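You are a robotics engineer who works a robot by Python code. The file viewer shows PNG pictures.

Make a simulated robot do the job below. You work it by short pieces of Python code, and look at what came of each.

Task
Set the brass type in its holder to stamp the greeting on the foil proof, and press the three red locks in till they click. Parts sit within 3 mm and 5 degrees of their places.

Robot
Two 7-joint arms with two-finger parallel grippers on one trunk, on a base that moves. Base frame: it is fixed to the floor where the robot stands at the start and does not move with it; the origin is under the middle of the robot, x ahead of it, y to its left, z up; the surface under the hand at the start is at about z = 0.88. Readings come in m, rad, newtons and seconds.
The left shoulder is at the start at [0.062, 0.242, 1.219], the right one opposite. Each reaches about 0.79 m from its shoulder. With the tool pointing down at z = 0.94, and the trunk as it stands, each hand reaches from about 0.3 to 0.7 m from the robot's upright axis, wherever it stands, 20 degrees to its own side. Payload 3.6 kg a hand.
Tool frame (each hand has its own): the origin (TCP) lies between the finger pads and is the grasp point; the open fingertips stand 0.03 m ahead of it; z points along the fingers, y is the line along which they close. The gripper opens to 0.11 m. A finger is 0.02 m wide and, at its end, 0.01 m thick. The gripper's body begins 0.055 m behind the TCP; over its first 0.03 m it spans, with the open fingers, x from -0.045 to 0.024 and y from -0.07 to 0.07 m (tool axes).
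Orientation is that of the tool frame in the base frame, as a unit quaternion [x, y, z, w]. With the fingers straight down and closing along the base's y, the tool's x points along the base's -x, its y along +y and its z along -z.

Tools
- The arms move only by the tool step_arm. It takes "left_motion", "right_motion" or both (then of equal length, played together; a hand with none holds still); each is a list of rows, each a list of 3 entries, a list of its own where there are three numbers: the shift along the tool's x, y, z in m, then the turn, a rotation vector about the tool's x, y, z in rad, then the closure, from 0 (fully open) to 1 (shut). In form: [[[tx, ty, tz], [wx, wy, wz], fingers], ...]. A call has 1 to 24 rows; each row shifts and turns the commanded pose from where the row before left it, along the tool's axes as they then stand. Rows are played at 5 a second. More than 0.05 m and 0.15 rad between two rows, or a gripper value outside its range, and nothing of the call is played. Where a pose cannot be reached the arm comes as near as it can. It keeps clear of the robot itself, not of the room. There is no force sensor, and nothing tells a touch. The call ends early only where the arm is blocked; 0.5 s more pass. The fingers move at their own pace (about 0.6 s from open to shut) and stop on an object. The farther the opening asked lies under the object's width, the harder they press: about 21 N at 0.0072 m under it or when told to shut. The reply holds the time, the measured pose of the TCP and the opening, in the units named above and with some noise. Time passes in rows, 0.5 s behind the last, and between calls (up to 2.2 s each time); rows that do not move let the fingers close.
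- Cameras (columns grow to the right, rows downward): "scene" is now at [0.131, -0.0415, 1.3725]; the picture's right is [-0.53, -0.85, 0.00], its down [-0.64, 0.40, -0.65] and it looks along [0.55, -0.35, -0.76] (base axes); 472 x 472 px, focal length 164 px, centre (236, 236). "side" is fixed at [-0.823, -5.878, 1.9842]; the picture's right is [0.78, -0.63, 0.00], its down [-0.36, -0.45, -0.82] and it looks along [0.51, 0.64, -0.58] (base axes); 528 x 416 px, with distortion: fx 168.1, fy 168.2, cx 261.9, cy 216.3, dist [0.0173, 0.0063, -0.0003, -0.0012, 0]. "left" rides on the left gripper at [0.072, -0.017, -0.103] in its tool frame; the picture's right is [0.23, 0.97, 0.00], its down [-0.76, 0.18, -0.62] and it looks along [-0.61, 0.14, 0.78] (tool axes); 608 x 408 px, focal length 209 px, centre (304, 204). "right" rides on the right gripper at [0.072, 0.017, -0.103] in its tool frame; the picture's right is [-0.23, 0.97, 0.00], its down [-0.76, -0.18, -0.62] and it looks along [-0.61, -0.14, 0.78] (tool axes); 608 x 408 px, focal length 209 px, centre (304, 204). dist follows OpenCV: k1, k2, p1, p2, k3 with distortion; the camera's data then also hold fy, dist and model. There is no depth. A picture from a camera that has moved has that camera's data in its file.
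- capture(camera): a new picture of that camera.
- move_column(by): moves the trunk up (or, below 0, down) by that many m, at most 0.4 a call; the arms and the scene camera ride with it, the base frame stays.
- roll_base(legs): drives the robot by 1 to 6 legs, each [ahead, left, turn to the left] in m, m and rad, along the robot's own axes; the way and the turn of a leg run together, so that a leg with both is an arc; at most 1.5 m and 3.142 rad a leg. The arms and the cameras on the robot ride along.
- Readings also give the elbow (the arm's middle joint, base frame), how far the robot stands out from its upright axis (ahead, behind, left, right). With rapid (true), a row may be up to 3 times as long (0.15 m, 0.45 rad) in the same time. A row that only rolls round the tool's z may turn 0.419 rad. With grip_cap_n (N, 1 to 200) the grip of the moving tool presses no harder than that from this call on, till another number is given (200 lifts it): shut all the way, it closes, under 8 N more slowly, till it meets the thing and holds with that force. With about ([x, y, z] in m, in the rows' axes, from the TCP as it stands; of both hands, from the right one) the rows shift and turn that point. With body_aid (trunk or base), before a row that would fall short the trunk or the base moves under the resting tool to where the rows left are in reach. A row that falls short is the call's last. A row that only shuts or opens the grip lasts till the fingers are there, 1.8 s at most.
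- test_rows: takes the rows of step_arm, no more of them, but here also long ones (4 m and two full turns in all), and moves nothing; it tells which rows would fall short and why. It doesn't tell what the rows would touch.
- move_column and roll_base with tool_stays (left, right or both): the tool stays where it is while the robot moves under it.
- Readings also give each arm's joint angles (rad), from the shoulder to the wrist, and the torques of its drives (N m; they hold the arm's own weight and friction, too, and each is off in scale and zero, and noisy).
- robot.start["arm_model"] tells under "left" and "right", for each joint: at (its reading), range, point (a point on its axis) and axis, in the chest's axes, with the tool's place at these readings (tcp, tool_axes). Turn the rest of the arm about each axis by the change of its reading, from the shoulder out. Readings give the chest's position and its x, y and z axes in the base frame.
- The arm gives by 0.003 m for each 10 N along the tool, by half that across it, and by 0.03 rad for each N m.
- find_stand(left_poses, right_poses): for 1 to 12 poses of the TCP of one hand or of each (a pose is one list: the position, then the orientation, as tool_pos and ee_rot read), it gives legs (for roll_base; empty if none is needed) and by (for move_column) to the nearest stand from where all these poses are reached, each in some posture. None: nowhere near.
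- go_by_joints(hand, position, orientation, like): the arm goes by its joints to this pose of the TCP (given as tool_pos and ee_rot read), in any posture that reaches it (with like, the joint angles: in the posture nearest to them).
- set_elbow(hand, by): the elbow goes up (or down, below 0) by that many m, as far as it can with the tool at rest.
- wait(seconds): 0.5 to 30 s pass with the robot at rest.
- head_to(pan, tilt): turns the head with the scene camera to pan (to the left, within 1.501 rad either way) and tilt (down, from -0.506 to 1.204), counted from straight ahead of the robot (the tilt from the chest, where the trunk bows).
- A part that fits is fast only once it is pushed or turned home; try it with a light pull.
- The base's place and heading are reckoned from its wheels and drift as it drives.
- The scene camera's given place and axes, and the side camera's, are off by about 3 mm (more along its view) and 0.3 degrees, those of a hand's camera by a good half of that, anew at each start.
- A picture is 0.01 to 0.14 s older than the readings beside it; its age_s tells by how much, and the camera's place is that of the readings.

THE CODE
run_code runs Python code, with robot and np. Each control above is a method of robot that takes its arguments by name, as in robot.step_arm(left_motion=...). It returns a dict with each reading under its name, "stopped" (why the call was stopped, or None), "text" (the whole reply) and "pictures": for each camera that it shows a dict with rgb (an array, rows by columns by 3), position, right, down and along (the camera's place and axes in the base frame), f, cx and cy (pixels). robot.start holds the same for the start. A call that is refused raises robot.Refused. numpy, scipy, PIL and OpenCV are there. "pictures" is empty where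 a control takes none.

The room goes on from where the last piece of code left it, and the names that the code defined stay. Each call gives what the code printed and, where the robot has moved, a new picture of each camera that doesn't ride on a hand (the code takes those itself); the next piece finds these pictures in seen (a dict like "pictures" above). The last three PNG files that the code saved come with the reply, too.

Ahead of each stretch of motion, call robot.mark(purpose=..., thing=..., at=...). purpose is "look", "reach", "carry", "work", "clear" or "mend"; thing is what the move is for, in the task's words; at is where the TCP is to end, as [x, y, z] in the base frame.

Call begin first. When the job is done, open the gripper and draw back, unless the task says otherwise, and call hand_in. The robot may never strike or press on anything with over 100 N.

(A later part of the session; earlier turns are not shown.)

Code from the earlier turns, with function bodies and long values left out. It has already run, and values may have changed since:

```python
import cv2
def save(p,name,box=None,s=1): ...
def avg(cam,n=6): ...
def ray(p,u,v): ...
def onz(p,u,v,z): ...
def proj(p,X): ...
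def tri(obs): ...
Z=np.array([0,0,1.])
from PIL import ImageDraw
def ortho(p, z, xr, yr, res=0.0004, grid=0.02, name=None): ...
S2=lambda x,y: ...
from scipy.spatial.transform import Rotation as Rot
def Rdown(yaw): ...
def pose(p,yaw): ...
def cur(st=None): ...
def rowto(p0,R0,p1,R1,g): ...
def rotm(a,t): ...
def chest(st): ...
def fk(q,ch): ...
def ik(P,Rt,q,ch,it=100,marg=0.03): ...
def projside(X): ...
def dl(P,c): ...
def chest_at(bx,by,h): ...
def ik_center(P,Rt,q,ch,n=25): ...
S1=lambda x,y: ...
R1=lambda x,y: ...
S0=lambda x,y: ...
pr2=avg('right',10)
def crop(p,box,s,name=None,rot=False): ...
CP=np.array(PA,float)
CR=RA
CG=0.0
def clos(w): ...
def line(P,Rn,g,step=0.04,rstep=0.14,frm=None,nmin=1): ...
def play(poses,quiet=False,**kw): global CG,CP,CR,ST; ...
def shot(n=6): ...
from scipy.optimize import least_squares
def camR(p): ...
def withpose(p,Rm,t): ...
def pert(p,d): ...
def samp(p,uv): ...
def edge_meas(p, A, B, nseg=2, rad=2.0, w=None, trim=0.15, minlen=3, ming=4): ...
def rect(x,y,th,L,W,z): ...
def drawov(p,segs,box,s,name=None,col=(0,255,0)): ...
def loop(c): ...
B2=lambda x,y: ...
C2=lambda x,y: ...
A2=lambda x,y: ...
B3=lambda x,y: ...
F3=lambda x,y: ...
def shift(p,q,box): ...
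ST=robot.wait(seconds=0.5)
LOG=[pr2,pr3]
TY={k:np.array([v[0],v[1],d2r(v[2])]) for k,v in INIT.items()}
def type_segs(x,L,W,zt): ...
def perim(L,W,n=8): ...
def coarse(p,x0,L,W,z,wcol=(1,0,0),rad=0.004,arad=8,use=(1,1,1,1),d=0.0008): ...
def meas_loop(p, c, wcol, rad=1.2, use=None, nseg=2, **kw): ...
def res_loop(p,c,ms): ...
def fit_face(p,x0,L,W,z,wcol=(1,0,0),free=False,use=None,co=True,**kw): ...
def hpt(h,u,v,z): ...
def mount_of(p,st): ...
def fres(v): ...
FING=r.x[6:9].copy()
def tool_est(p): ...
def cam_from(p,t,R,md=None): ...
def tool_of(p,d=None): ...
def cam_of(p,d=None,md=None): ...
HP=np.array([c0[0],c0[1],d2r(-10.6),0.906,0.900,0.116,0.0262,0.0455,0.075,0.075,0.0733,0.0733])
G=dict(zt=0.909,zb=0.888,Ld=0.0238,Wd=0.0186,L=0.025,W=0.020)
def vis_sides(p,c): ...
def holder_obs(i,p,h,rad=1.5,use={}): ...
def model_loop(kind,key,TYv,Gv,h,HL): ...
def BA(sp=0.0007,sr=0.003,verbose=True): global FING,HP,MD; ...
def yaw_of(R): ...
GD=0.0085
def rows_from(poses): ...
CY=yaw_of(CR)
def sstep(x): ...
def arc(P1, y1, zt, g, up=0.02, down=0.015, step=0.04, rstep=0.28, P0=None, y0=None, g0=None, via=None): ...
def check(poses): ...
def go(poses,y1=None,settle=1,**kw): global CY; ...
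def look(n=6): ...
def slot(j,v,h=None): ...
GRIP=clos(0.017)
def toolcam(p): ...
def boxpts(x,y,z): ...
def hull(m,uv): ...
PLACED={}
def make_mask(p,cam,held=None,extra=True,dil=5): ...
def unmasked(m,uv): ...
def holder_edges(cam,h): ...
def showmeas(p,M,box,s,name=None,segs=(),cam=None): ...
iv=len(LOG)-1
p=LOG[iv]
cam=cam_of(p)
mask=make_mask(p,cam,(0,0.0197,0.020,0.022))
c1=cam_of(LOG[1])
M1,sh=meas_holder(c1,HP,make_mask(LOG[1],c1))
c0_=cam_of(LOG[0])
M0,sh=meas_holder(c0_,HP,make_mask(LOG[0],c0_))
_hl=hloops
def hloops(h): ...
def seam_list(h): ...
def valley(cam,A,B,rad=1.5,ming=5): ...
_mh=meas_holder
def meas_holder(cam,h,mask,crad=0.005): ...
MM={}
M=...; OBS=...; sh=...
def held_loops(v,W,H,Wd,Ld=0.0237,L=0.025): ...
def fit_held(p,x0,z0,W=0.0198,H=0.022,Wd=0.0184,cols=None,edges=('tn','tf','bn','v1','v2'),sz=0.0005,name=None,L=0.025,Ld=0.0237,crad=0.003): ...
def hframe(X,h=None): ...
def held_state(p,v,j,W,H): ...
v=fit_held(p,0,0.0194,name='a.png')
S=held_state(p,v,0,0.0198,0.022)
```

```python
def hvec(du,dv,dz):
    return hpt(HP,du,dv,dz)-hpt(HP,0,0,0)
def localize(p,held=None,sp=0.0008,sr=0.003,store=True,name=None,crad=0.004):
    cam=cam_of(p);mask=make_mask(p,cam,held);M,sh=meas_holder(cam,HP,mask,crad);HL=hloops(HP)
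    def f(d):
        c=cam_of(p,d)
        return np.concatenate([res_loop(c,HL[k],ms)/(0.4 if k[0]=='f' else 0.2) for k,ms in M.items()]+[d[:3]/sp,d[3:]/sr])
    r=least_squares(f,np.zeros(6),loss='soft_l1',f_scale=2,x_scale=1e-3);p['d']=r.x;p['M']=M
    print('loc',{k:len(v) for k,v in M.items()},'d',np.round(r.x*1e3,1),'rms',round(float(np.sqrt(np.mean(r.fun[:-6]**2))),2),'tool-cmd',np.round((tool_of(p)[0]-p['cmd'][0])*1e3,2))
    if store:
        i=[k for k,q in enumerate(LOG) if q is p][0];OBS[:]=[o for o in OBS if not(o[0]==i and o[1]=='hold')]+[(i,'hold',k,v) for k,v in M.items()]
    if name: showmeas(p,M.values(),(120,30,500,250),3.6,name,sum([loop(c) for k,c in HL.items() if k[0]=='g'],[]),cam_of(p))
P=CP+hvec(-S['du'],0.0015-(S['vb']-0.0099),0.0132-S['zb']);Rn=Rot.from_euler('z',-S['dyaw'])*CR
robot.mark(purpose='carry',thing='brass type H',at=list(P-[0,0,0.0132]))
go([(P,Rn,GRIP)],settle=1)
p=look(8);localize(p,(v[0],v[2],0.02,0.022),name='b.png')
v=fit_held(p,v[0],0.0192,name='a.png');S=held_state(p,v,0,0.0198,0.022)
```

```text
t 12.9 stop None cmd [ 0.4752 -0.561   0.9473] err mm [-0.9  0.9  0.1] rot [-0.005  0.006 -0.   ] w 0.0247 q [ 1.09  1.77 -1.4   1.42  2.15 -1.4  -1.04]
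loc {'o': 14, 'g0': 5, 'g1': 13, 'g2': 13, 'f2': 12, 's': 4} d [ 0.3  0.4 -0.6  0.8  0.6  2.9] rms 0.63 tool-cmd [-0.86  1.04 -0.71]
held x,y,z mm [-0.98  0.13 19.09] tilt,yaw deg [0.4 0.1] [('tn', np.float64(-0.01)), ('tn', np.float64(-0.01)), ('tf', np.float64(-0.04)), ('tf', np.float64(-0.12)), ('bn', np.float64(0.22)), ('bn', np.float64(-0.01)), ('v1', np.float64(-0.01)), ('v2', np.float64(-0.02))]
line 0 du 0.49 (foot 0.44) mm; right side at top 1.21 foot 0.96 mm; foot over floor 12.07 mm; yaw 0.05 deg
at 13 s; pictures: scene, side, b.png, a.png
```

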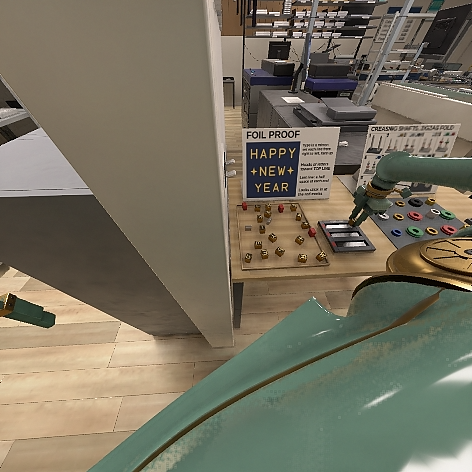

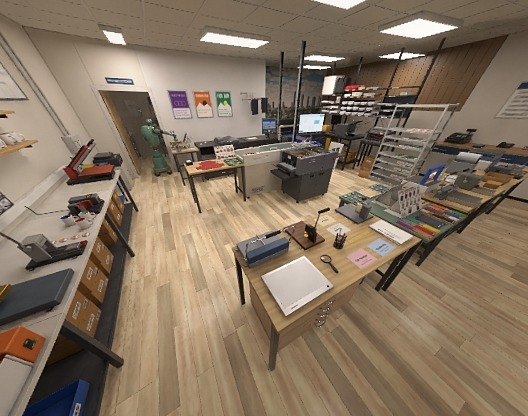

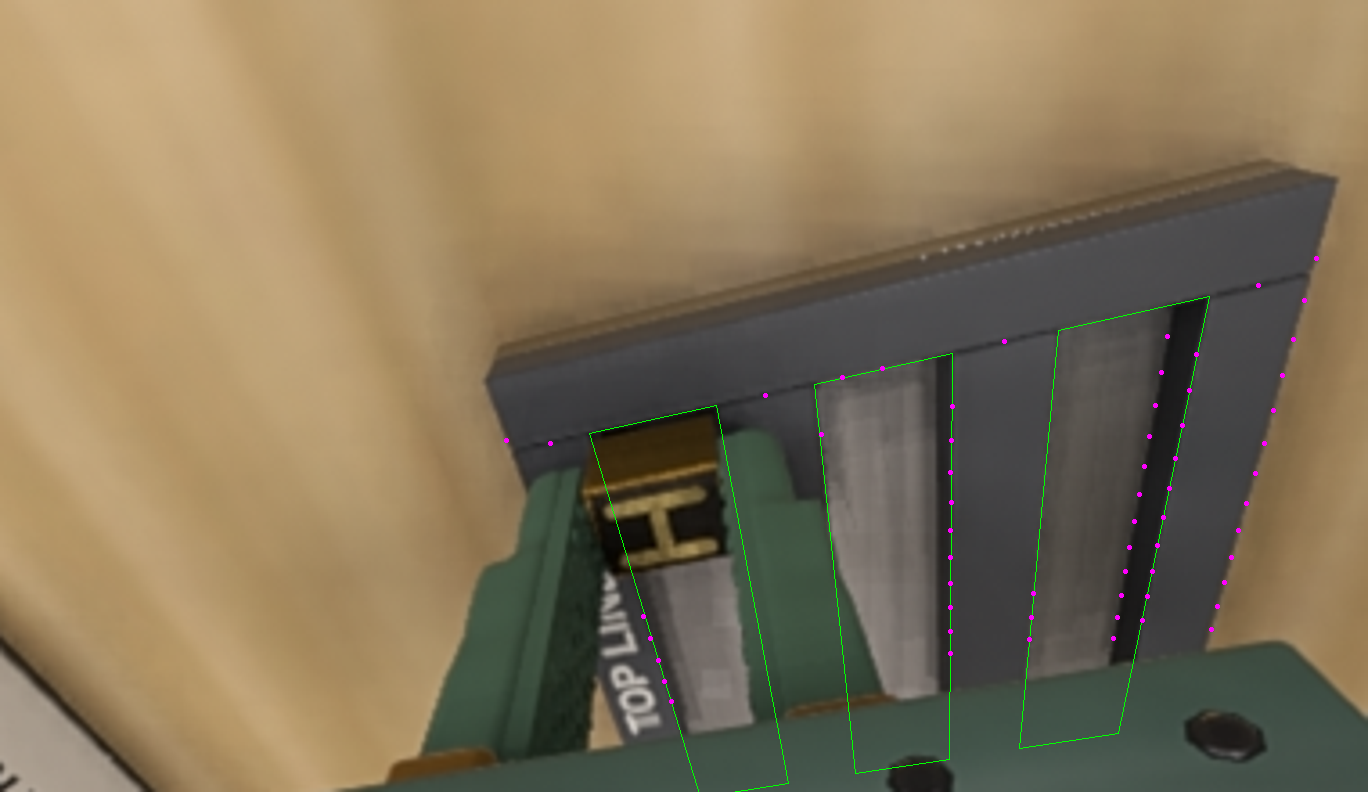

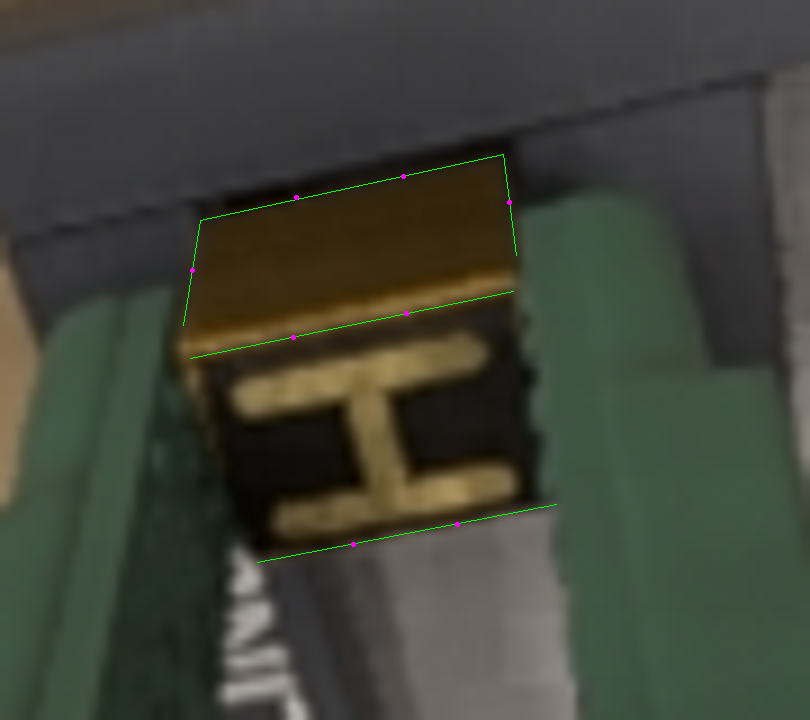

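```python
def insert(S,W,vt,g,zf=0.0002,gap=0.0012):
    r=(S['vb']+S['vt'])/2-W/2
    Rn=Rot.from_euler('z',-S['dyaw'])*CR
    P1=CP+hvec(-S['dub'],vt+gap-r,0.0118-S['zb'] if S['zb']>0.0118 else 0)
    P2=CP+hvec(-S['dub'],vt+gap-r,0.004-S['zb']);P3=CP+hvec(-S['dub'],vt-r,zf-S['zb'])
    return [(P1,Rn,g),(P2,Rn,g),(P3,Rn,g)]
go(insert(S,0.0198,0.0,GRIP),settle=1)
p=look(8);localize(p,(v[0],v[2],0.02,0.022),name='b.png')
v=fit_held(p,v[0],0.0192,edges=('tn','tf','v1','v2'),name='a.png');S=held_state(p,v,0,0.0198,0.022)
print(ST['right_joint torques'])
```

```text
t 13.9 stop None cmd [ 0.4746 -0.562   0.9354] err mm [ 0.5  1.  -0.3] rot [-0.004  0.005  0.001] w 0.0247 q [ 1.08  1.75 -1.42  1.4   2.15 -1.36 -1.07]
loc {'o': 12, 'g0': 5, 'g1': 11, 'g2': 12, 'f2': 10, 's': 2} d [-1.   0.3  0.6  0.1  2.   4.2] rms 0.67 tool-cmd [-0.51  1.47 -0.01]
held x,y,z mm [-1.08  0.05 19.17] tilt,yaw deg [-0.  0.] [('tn', np.float64(0.0)), ('tn', np.float64(0.01)), ('tf', np.float64(0.07)), ('tf', np.float64(-0.1)), ('v1', np.float64(0.03)), ('v2', np.float64(-0.04))]
line 0 du 0.35 (foot 0.28) mm; right side at top 0.72 foot 0.64 mm; foot over floor 0.81 mm; yaw 0.20 deg
[4.21, 12.23, 10.07, -1.5, -0.3, 0.15, -0.04]
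at 14 s; pictures: scene, side, b.png, a.png
```

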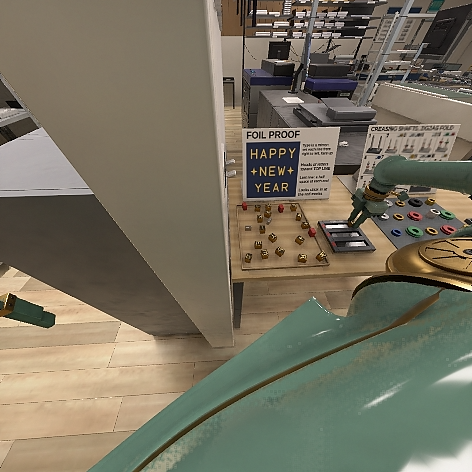

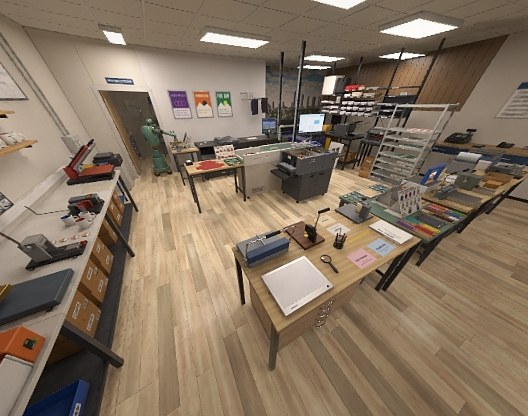

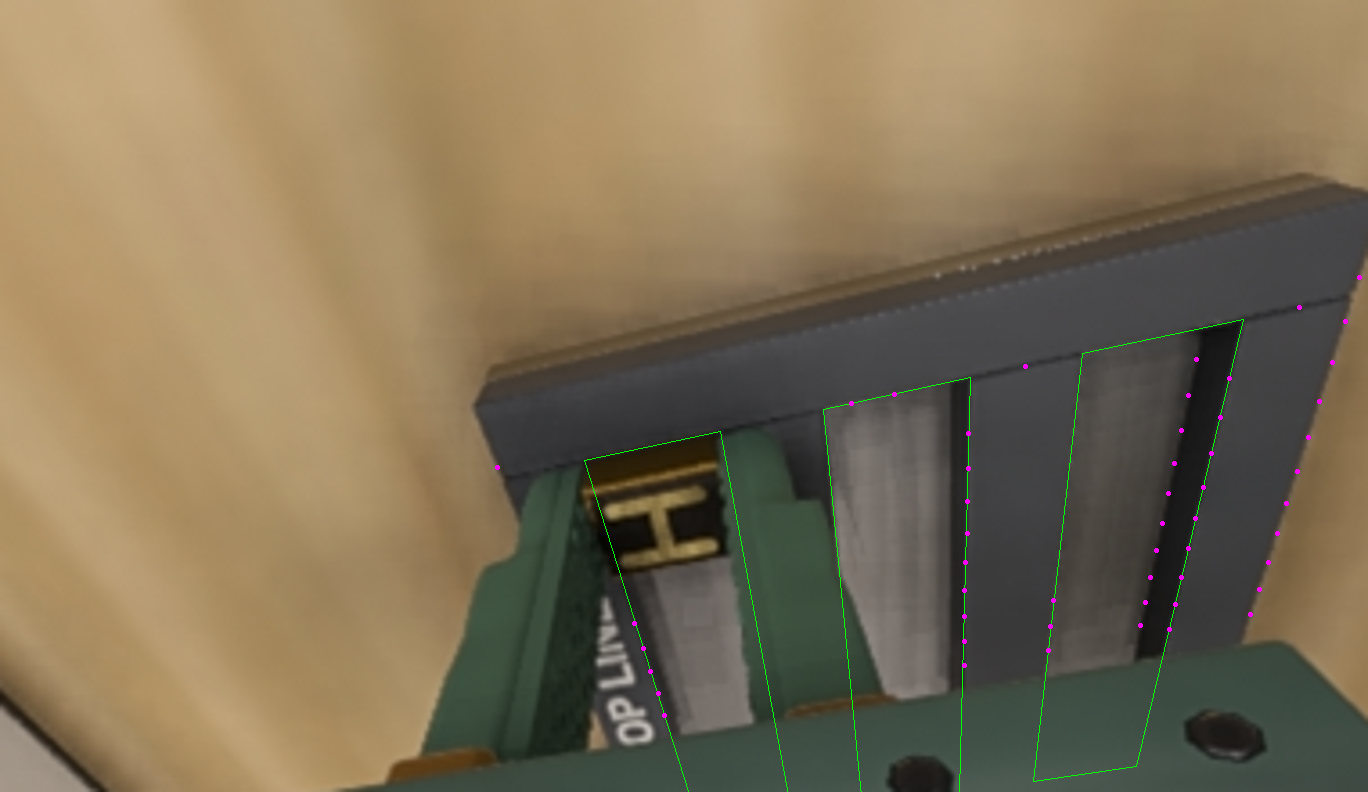

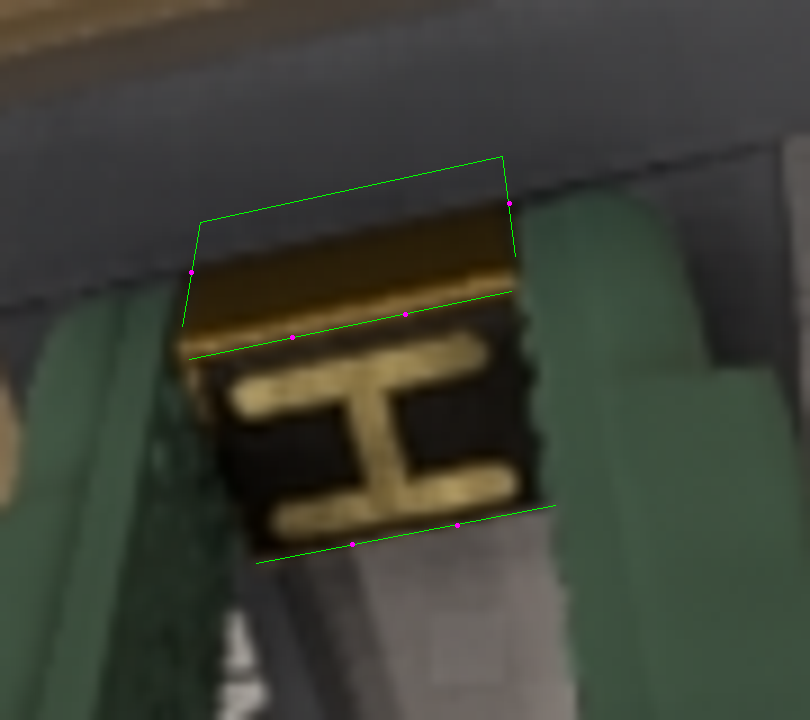

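```python
OPEN=clos(0.036);WIDE=clos(0.040)
def tool_x(y): return Rdown(y).as_matrix()[:,0]
def grasp_pose(x,y,ztop,off,gd=GD): return np.r_[x[:2],ztop-gd+FING[1]]-off*tool_x(y)
def note_placed(name,j,vc,W,H): 
    c=slot(j,vc);PLACED[name]=(c[0],c[1],HP[2],0.025,W,HP[4]+H)
def nearest(y,ref,per=2*np.pi): return ref+(y-ref+per/2)%per-per/2
def release_and_go(nudge,x,y,ztop,off,thing,nxt,g=WIDE,hov=0.024,zt=0.985,via=None):
    P=CP+nudge
    robot.mark(purpose='carry',thing=thing,at=list(P))
    if np.linalg.norm(nudge)>0: go([(P,CR,CG),(P,CR,CG),(P,CR,OPEN)],settle=0,quiet=True)
    else: go([(P,CR,OPEN)],settle=0,quiet=True)
    p=look(4);p['tag']='released'
    P1=grasp_pose(x,y,ztop,off)+[0,0,hov]
    ps_=arc(P1,y,zt,g,up=0.022,down=0.010,g0=OPEN,via=via)
    t=check(ps_);assert t.startswith('every'),t
    robot.mark(purpose='reach',thing=nxt,at=list(P1))
    go(ps_,settle=1)
    return p,look(8)
yA=TY['A1'][2]+np.pi/2
pr_,p=release_and_go(hvec(-0.0002,-0.0008,-0.0006),TY['A1'],yA,G['zt'],0.0018,'brass type H','brass type A')
localize(pr_,(-0.001,0.0192,0.02,0.022))
vv,n,e=fit_face(cam_of(pr_),np.r_[slot(0,0.010)[:2],HP[2]],G['Ld'],G['Wd'],HP[4]+0.022,rad=0.002,arad=2);print('H in holder',hframe(np.r_[vv[:2],0])*1e3,np.degrees(vv[2]-HP[2]),n,e)
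drawov(cam_of(pr_),loop(rect(*vv,HP[4]+0.022)),(262,118,362,208),8,'b.png')
note_placed('H',0,0.010,0.0198,0.022)
vv,n,e=fit_face(cam_of(p),TY['A1'],G['Ld'],G['Wd'],G['zt']);print(vv,TY['A1'],n,e)
drawov(cam_of(p),loop(rect(*vv,G['zt'])),(150,20,480,240),4,'a.png')
```

```text
t 17.4 stop None cmd [ 0.5731 -0.3802  0.9524] err mm [3.1 0.2 0.2] rot [-0.001 -0.003  0.001] w 0.0396 q [ 1.09  1.38 -1.09  1.51  2.   -1.74 -0.03]
loc {'o': 11, 'g0': 5, 'g1': 8, 'g2': 10, 'f2': 10, 's': 2} d [-0.3  0.  -0.2  0.2  2.6  3.6] rms 0.78 tool-cmd [-0.14  0.71 -0.92]
H in holder [45.8493 10.4424  0.    ] 0.4561133098030746 8 0.34661957468086474
[ 0.573  -0.3817 -0.566   0.0237  0.0184] [ 0.5722 -0.3817 -0.5745] 8 0.10431889184457949
at 17 s; pictures: scene, side, b.png, a.png
```

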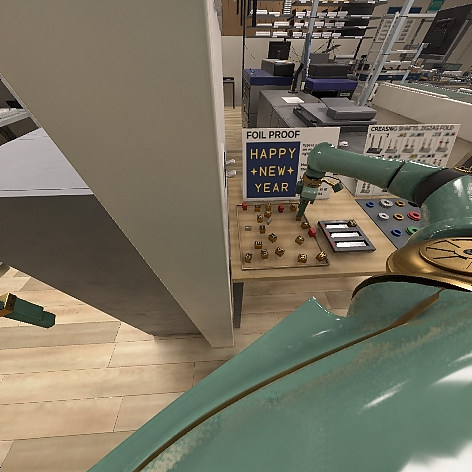

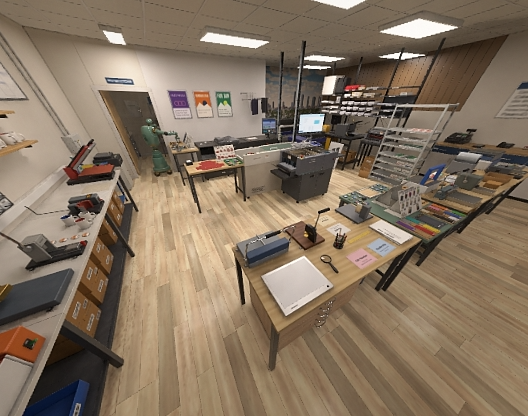

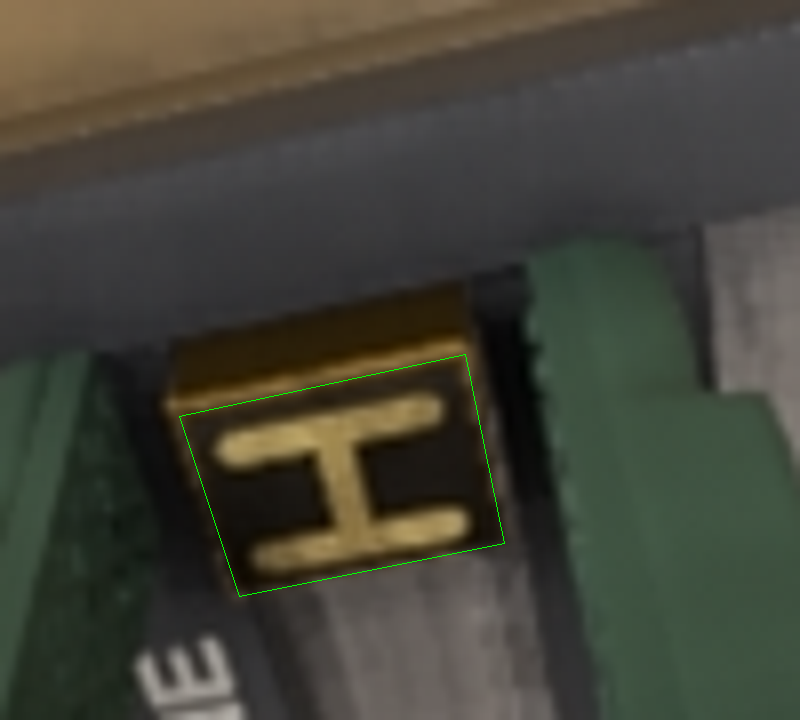

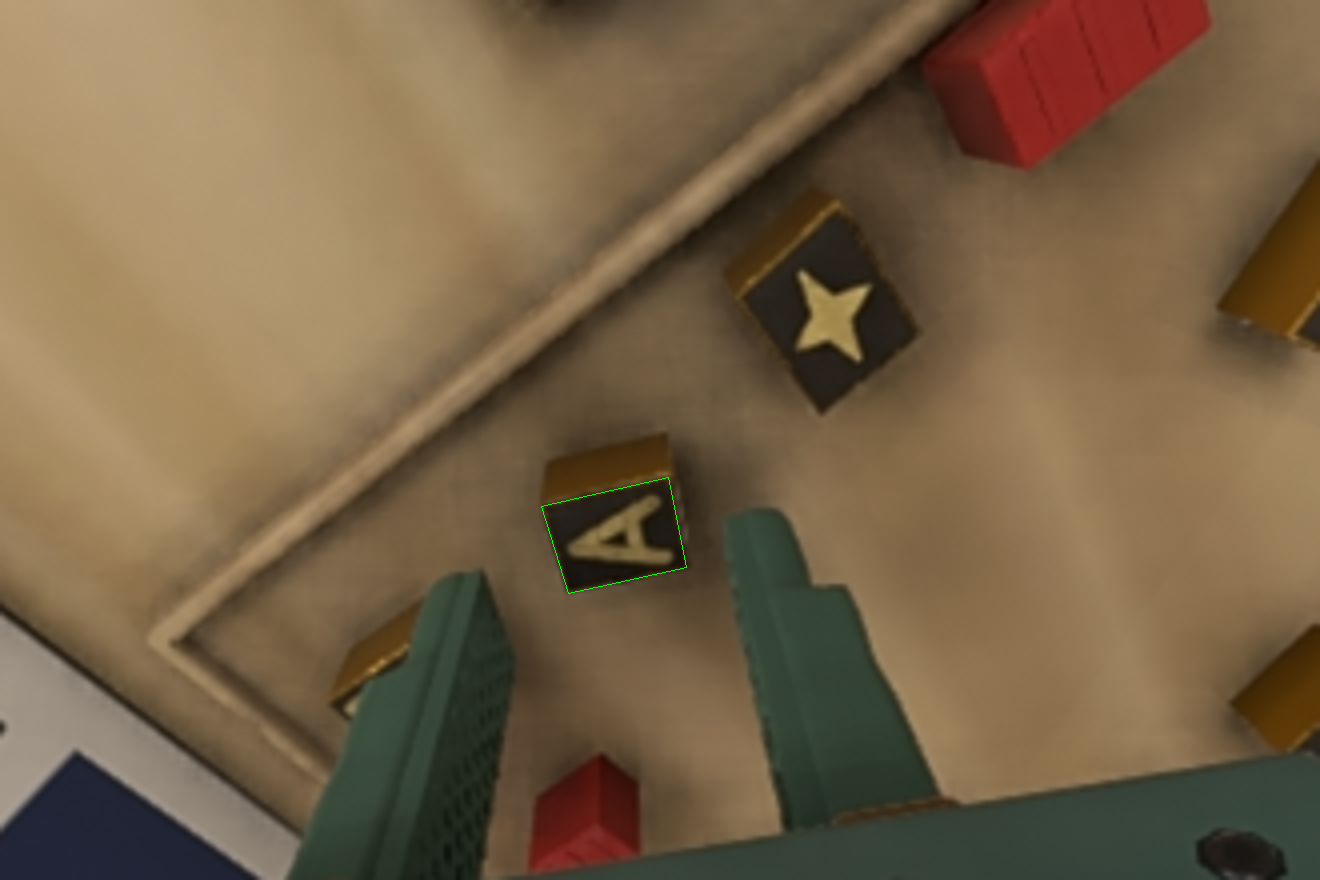

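```python
print(tool_of(p)[0]-CP)
ST=robot.wait(seconds=0.5);p2=look(8);print(tool_of(p2)[0]-CP,cur()[0]-CP,shift(p,p2,(270,120,330,175)))
vv,n,e=fit_face(cam_of(p2),TY['A1'],G['Ld'],G['Wd'],G['zt']);print(vv,TY['A1'],n,e)
for q in LOG: print(np.round((tool_of(q)[0]-q['cmd'][0])*1e3,1),np.round((tool_of(q)[1]*q['cmd'][1].inv()).as_rotvec()*1e3,1),np.round(np.array(q['st']['chest position']),4))
```

```text
[0.0022 0.0004 0.0003]
[0.0021 0.0004 0.0005] [0.003  0.0001 0.0004] [-0.0223 -0.1883]
[ 0.5729 -0.3818 -0.5658  0.0237  0.0184] [ 0.5722 -0.3817 -0.5745] 8 0.10766341584744801
[-0.5 -0.4 -0.9] [-1.2 -2.4 -1.9] [0.0417 0.0138 1.2204]
[-0.1 -1.1  0.5] [ 0.1  2.1 -4.2] [0.0416 0.0138 1.2204]
[ 1.  -1.  -1.6] [-1.4  4.8 -0.1] [0.0417 0.0139 1.2204]
[-1.3  1.4  0.7] [-3.1  7.1  2.3] [0.0417 0.0129 1.2222]
[-0.9  1.  -0.7] [-2.9  5.   3.1] [0.0417 0.0129 1.2222]
[-0.5  1.5 -0. ] [-2.5  6.2  6.2] [0.0416 0.013  1.2222]
[-0.1  0.7 -0.9] [-0.5  5.9  5.7] [0.0418 0.013  1.2222]
[2.2 0.4 0.3] [-1.2 -3.4  2. ] [0.0419 0.013  1.2222]
[2.1 0.4 0.5] [-1.1 -3.6  2.2] [0.0419 0.013  1.2222]
at 18 s; pictures: scene, side
```

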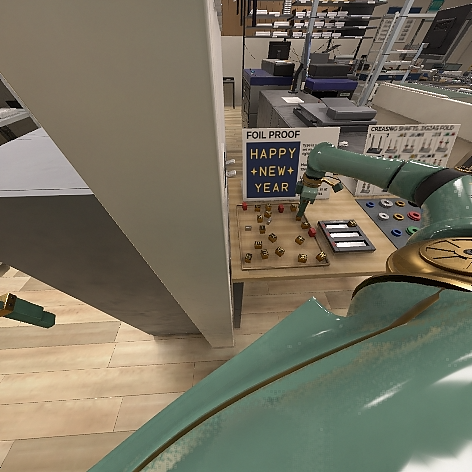

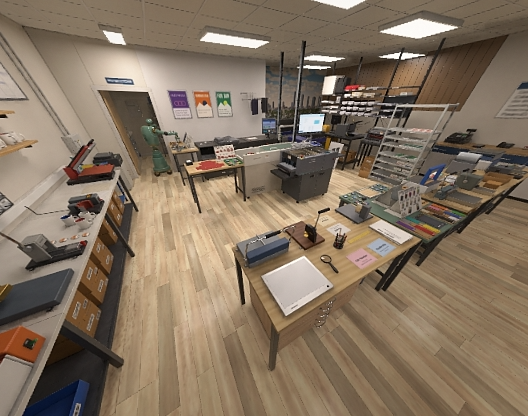

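```python
TW,THH=0.0198,0.022
def pick(p,x,ztop,off,thing,gd=GD,W=TW,H=THH,fit=True,**kw):
    t,R=tool_of(p);y=nearest(x[2]+np.pi/2,CY,np.pi);dy=nearest(y-yaw_of(R),0)
    P=CP+grasp_pose(x,y,ztop,off,gd)-t;Rn=Rot.from_euler('z',dy)*CR
    assert np.linalg.norm((P-CP)[:2])<0.009 and abs(dy)<0.2,(P-CP,dy)
    robot.mark(purpose='reach',thing=thing,at=list(P))
    go([(P+[0,0,0.55*(CP[2]-P[2])],Rn,CG),(P+[0,0,0.002],Rn,CG),(P,Rn,CG),(P,Rn,GRIP)],settle=0)
    q=look(6);z0=tool_of(q)[0][2]-ztop;z0=(z0+FING[1]-gd)/2
    assert 0.0225<ST['right_grip_width']<0.027
    return q,(fit_held(q,off,z0,W=W,H=H,**kw) if fit else z0)
def carry(v,j,vright,side,thing,W=TW,H=THH,gap=0.004,foot=0.015,zt=0.99,via=None,g=None,corr=(0,0)):
    y=HP[2]+side*np.pi/2;c=slot(j,vright+gap+W/2)
    P=np.r_[c[:2],HP[4]+foot+H+v[2]]-v[0]*tool_x(y)+hvec(corr[0],corr[1],0)
    ps_=arc(P,y,zt,g or GRIP,down=0.016,via=via);t=check(ps_);assert t.startswith('every'),t
    robot.mark(purpose='carry',thing=thing,at=list(P));go(ps_,settle=1)
    p=look(8);localize(p,(v[0],v[2],W,H));return p
q,v=pick(p2,vv,G['zt'],0.0018,'brass type A')
p=carry(v,0,0.0203,1,'brass type A')
v=fit_held(p,v[0],v[2],edges=('tn','tf','v1','v2'),name='a.png');S=held_state(p,v,0,TW,THH)
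showmeas(p,p['M'].values(),(200,50,480,250),4.5,'b.png',sum([loop(c) for k,c in hloops(HP).items() if k[0]=='g'],[]),cam_of(p))
```

```text
t 19.6 stop None cmd [ 0.5718 -0.3807  0.9279] err mm [ 0.  -0.5 -0.2] rot [-0.002 -0.001  0.003] w 0.0245 q [ 1.03  1.37 -1.11  1.5   1.96 -1.65 -0.08]
held x,y,z mm [-0.28  0.16 19.67] tilt,yaw deg [-0.7  0.1] [('tn', np.float64(-0.04)), ('tn', np.float64(-0.02)), ('tf', np.float64(0.31)), ('tf', np.float64(0.22)), ('bn', np.float64(-0.14)), ('bn', np.float64(-0.23)), ('v1', np.float64(0.06)), ('v2', np.float64(-0.09))]
t 22.2 stop None cmd [ 0.478  -0.5365  0.9501] err mm [ 2.5  1.3 -1.3] rot [-0.004  0.002  0.002] w 0.0245 q [ 1.08  1.77 -1.36  1.5   2.13 -1.42 -0.95]
loc {'o': 21, 'g0': 6, 'f0': 1, 'g1': 19, 'g2': 19, 'f2': 16, 's': 4} d [-0.3 -0.  -0.5  2.8  3.5  0.5] rms 0.93 tool-cmd [ 1.48  0.24 -1.54]
held x,y,z mm [-0.34  0.1  19.78] tilt,yaw deg [0.4 0. ] [('tn', np.float64(-0.07)), ('tn', np.float64(-0.1)), ('tf', np.float64(0.2)), ('tf', np.float64(0.03)), ('v1', np.float64(-0.01)), ('v2', np.float64(-0.02))]
line 0 du 1.19 (foot 1.15) mm; right side at top 24.85 foot 24.68 mm; foot over floor 13.35 mm; yaw 0.08 deg
at 22 s; pictures: scene, side, a.png, b.png
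```

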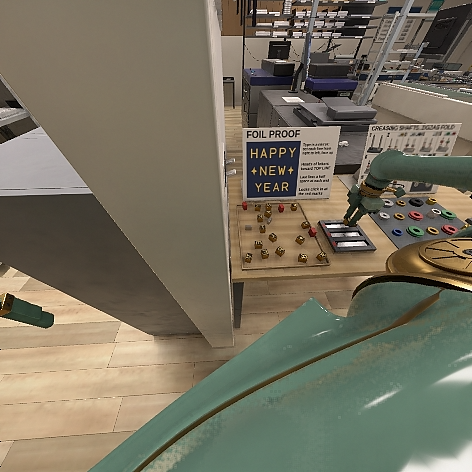

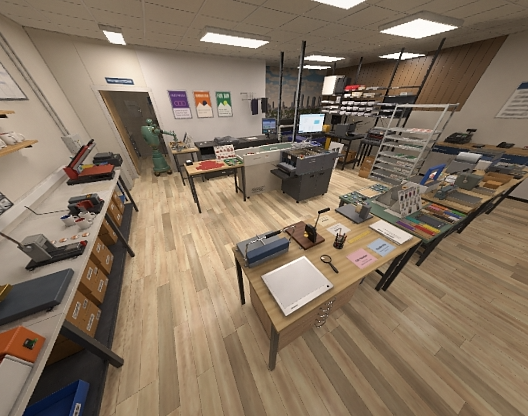

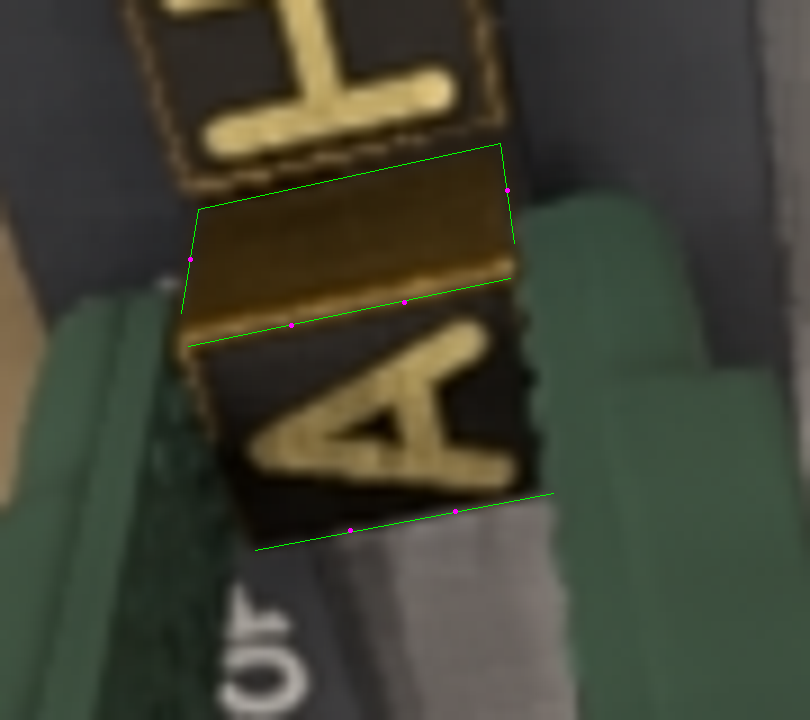

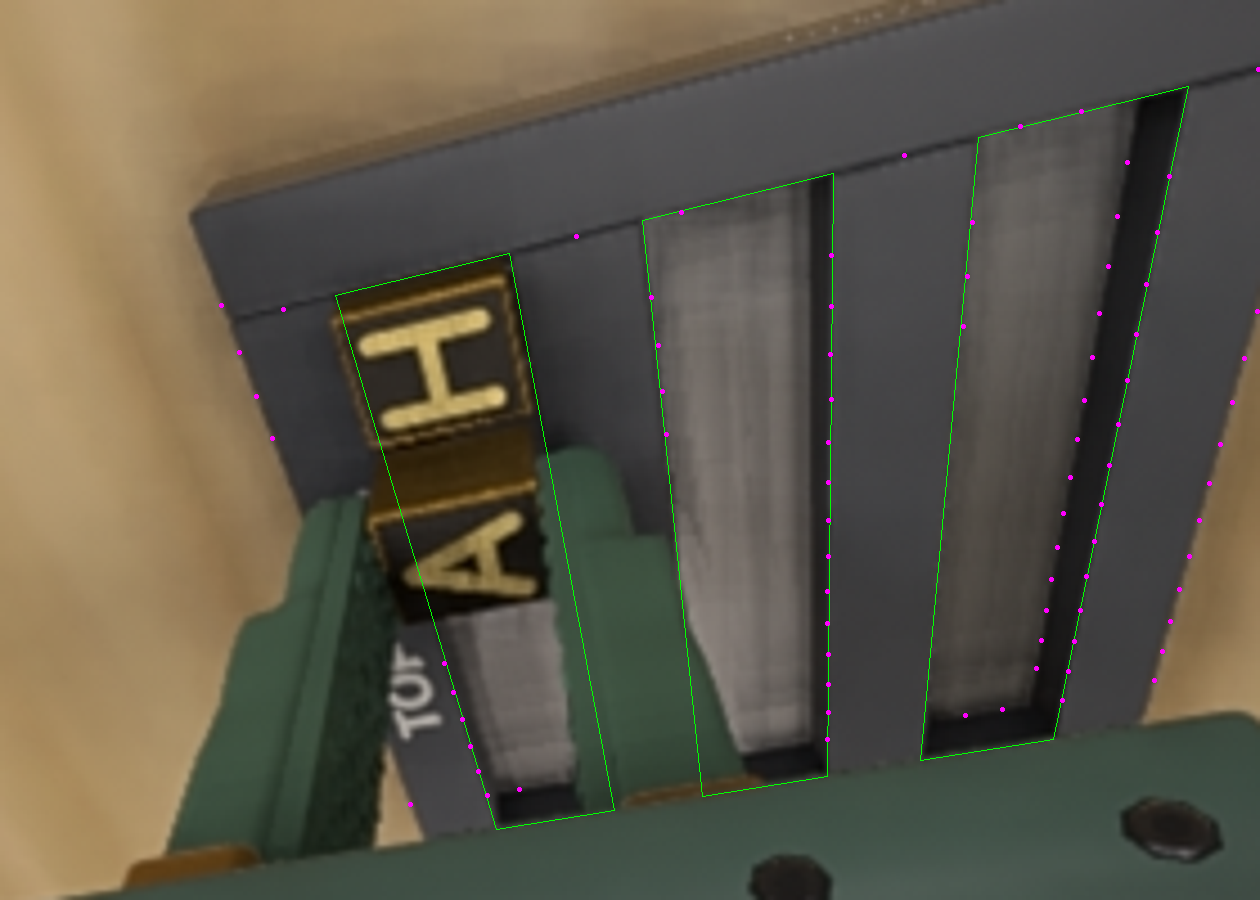

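```python
def remeasure(v,j,W=TW,H=THH,name=None,**kw):
    p=look(8);localize(p,(v[0],v[2],W,H))
    kw.setdefault('edges',('tn','tf'))
    v=fit_held(p,v[0],v[2],W=W,H=H,name=name,crad=0.0009,**kw);return p,v,held_state(p,v,j,W,H)
def align(v,S,j,vr,W=TW,H=THH,gap=0.0022,tol=0.0003,tries=2,**kw):
    p=None
    for k in range(tries):
        if abs(S['dub'])<tol and S['zb']<0.016: break
        r=S['vb']-W/2
        go([(CP+hvec(-S['dub'],vr+gap-r,min(0,0.0124-S['zb'])),Rot.from_euler('z',-S['dyaw'])*CR,CG)],settle=0,quiet=True)
        p,v,S=remeasure(v,j,W,H,**kw);tol=0.00045
    return p,v,S
def face_in_holder(p,j,vc,**kw):
    vv,n,e=fit_face(cam_of(p),np.r_[slot(j,vc)[:2],HP[2]],G['Ld'],G['Wd'],HP[4]+THH,rad=0.002,arad=2,**kw);h=hframe(np.r_[vv[:2],0])
    return np.round([(h[0]-(1-j)*HP[7])*1e3,h[1]*1e3,np.degrees(vv[2]-HP[2]),n,e],2)
print('H',face_in_holder(p,0,0.0104))
p,v,S=align(v,S,0,0.0203)
assert abs(S['dub'])<0.0006
go(insert(S,TW,0.0203,GRIP,gap=0.002),settle=0)
p,v,S=remeasure(v,0,name='a.png');print('H',face_in_holder(p,0,0.0104))
```

```text
H [ 0.43 10.11  1.9   8.    0.55]
loc {'o': 21, 'g0': 6, 'f0': 1, 'g1': 20, 'g2': 21, 'f2': 17, 's': 3} d [ 1.   0.4 -0.6  1.7  0.7  3.9] rms 0.83 tool-cmd [ 1.4   0.41 -1.72]
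held x,y,z mm [-0.39 -0.   19.87] tilt,yaw deg [0.4 0. ] [('tn', np.float64(-0.06)), ('tn', np.float64(-0.1)), ('tf', np.float64(0.19)), ('tf', np.float64(0.02))]
line 0 du 0.07 (foot 0.04) mm; right side at top 22.88 foot 22.71 mm; foot over floor 12.12 mm; yaw 0.05 deg
t 23.7 stop None cmd [ 0.476  -0.5409  0.9372] err mm [2.  1.2 1.7] rot [-0.003 -0.003  0.004] w 0.0245 q [ 1.07  1.77 -1.39  1.48  2.12 -1.36 -0.99]
loc {'o': 18, 'g0': 5, 'g1': 17, 'g2': 20, 'f2': 14, 's': 4} d [-0.3  0.2 -1.  -0.   3.8  1.9] rms 0.71 tool-cmd [1.33 1.43 0.76]
held x,y,z mm [-0.45 -0.   19.95] tilt,yaw deg [0.3 0. ] [('tn', np.float64(-0.06)), ('tn', np.float64(-0.07)), ('tf', np.float64(0.21)), ('tf', np.float64(-0.01))]
line 0 du -0.13 (foot -0.13) mm; right side at top 21.42 foot 21.26 mm; foot over floor 2.60 mm; yaw 0.14 deg
H [ 0.81 10.19  0.38  6.    0.32]
at 24 s; pictures: scene, side, a.png
```

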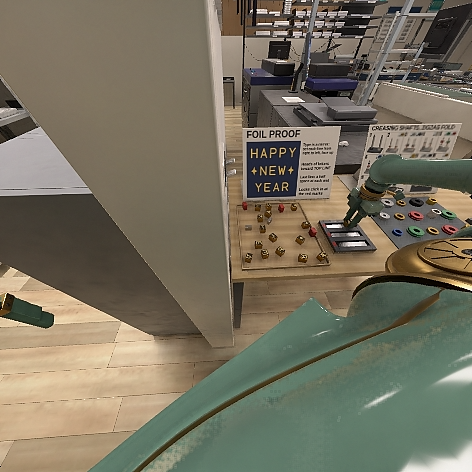

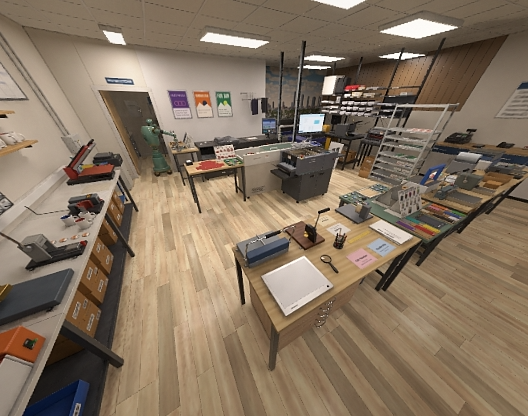

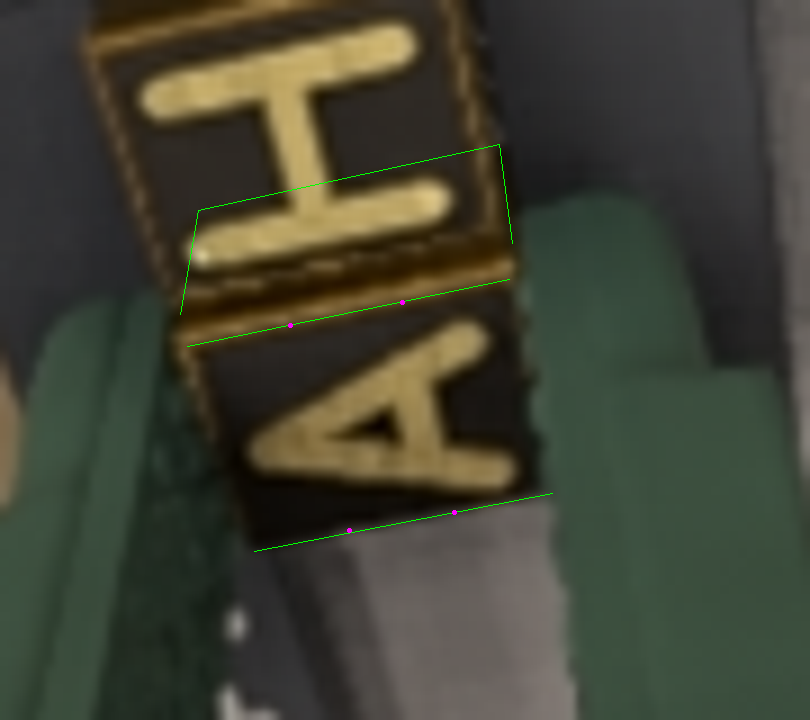

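```python
print(ST['right_joint torques'],ST['chest position'])
go([(CP+hvec(0,-0.0010,-0.0016),CR,CG)],settle=1)
p,v,S=remeasure(v,0,name='a.png');print('H',face_in_holder(p,0,0.0104),ST['right_joint torques'],ST['chest position'])
```

```text
[2.67, 12.94, 7.55, -1.23, -0.06, -0.86, -0.09] [0.0411, 0.0126, 1.2192]
t 24.1 stop None cmd [ 0.4758 -0.5418  0.9356] err mm [3.1 1.1 2.2] rot [-0.    -0.003  0.004] w 0.0245 q [ 1.07  1.76 -1.39  1.48  2.12 -1.36 -0.99]
loc {'o': 18, 'g0': 5, 'g1': 17, 'g2': 19, 'f2': 13, 's': 3} d [-0.9  1.2 -0.4  0.6  5.   2.5] rms 0.79 tool-cmd [1.5  1.76 0.97]
held x,y,z mm [-0.52 -0.   20.03] tilt,yaw deg [0.3 0. ] [('tn', np.float64(-0.05)), ('tn', np.float64(-0.09)), ('tf', np.float64(0.2)), ('tf', np.float64(-0.01))]
line 0 du -0.10 (foot -0.12) mm; right side at top 20.90 foot 20.79 mm; foot over floor 1.13 mm; yaw 0.18 deg
H [ 0.77 11.58 -0.41  5.    0.53] [2.62, 13.62, 7.23, -2.54, -0.63, -0.61, -0.06] [0.0414, 0.0139, 1.2189]
at 24 s; pictures: scene, side, a.png
```

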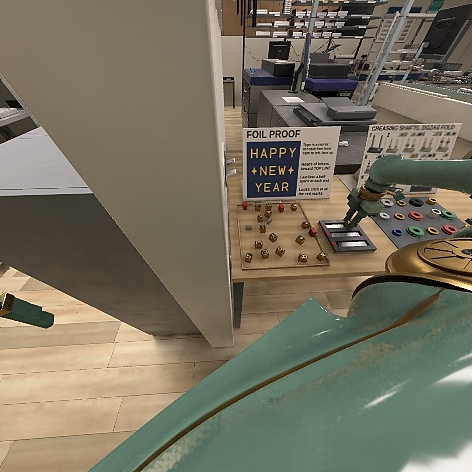

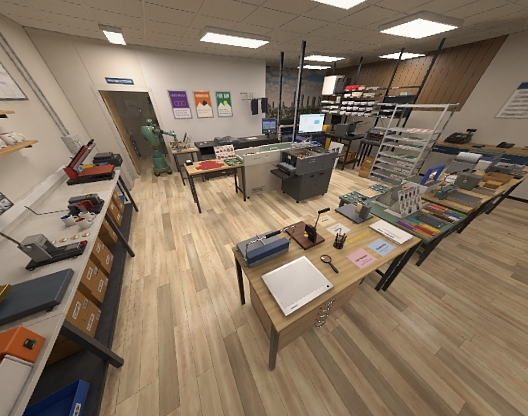

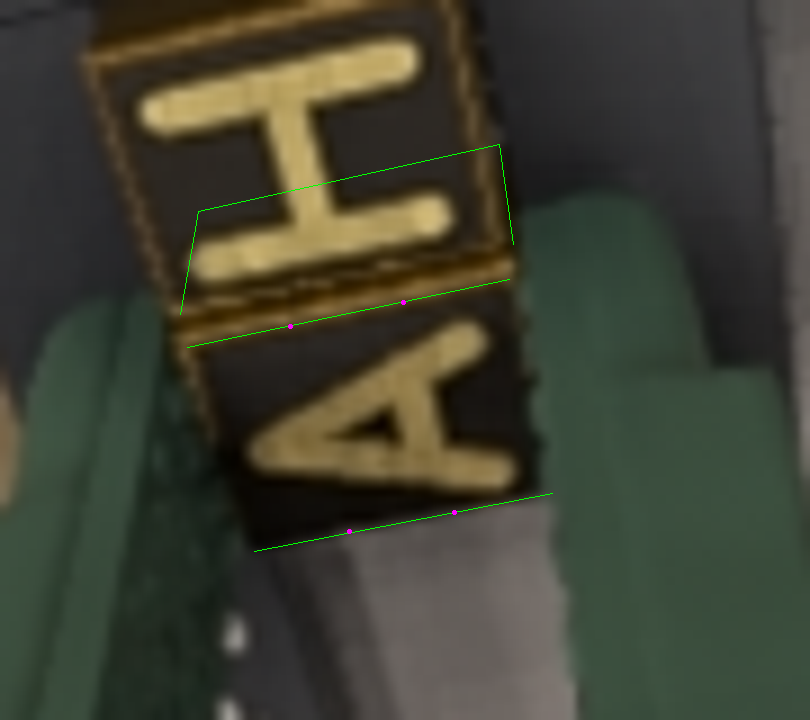

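```python
def add_faces(p,keys,held=None):
    i=[k for k,q in enumerate(LOG) if q is p][0];c=cam_of(p);m=make_mask(p,c,held);out={}
    for k in keys:
        cc=rect(*TY[k],0.025,0.02,G['zt'])
        if ((cc-c['position'])@c['along']).min()<0.02 or not unmasked(m,proj(c,np.r_[cc,[cc.mean(0)]])).all(): continue
        vv,n,e=fit_face(c,TY[k],G['Ld'],G['Wd'],G['zt']);out[k]=vv
        print(k,np.round((vv[:2]-TY[k][:2])*1e3,1),round(np.degrees(vv[2]-TY[k][2]),1),n,round(e,2))
        if n>=7 and e<0.35: OBS.append((i,'face',k,meas_loop(c,rect(*vv,G['zt']),(1,0,0))))
    return out
LEFT=[k for k in TY if k not in('H','A1')]
pr_,p=release_and_go(hvec(0,-0.0012,-0.0012),TY['P2'],TY['P2'][2]+np.pi/2,G['zt'],0.002,'brass type A','brass type P')
localize(pr_,(0,0.0192,0.02,0.022));print('A',face_in_holder(pr_,0,0.030),'H',face_in_holder(pr_,0,0.010));note_placed('A1',0,0.030,TW,THH)
crop(pr_,(262,100,362,208),7,'b.png')
F=add_faces(p,LEFT)
drawov(cam_of(p),sum([loop(rect(*x,G['zt'])) for x in F.values()],[]),(0,0,608,300),2.4,'a.png')
tc=toolcam(p)
for uv in [(137,263),(475,208)]: print(onz(tc,*uv,-0.055))
for uv in [(95,320),(535,265),(527,277),(107,323)]:
    o,d=ray(tc,*uv);print(o+d*(0.0235-o[0])/d[0])
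```

```text
t 28.4 stop None cmd [ 0.4238 -0.228   0.9524] err mm [-1.7 -0.5  1.4] rot [0.003 0.001 0.   ] w 0.0398 q [ 0.98  1.44 -1.1   2.31  1.89 -1.75 -0.35]
loc {'o': 16, 'g0': 5, 'g1': 11, 'g2': 18, 'f2': 13, 's': 3} d [-0.  -0.3 -1.3  1.   3.2  1.6] rms 0.88 tool-cmd [0.01 0.48 0.52]
A [-0.12 30.65  0.02  8.    0.44] H [ 0.73 10.11 -1.16  7.    0.48]
P2 [0.5 0.3] 0.3 8 0.31
Y1 [0.5 0.3] 0.8 8 0.14
R [2.2 1.9] -5.4 8 0.3
T [0.7 0.6] 0.8 8 0.12
[ 0.0197 -0.0588 -0.055 ]
[ 0.02    0.0564 -0.055 ]
[ 0.0235 -0.053  -0.0771]
[ 0.0235  0.0539 -0.0768]
[ 0.0235  0.0508 -0.079 ]
[ 0.0235 -0.048  -0.0784]
at 28 s; pictures: scene, side, b.png, a.png
```

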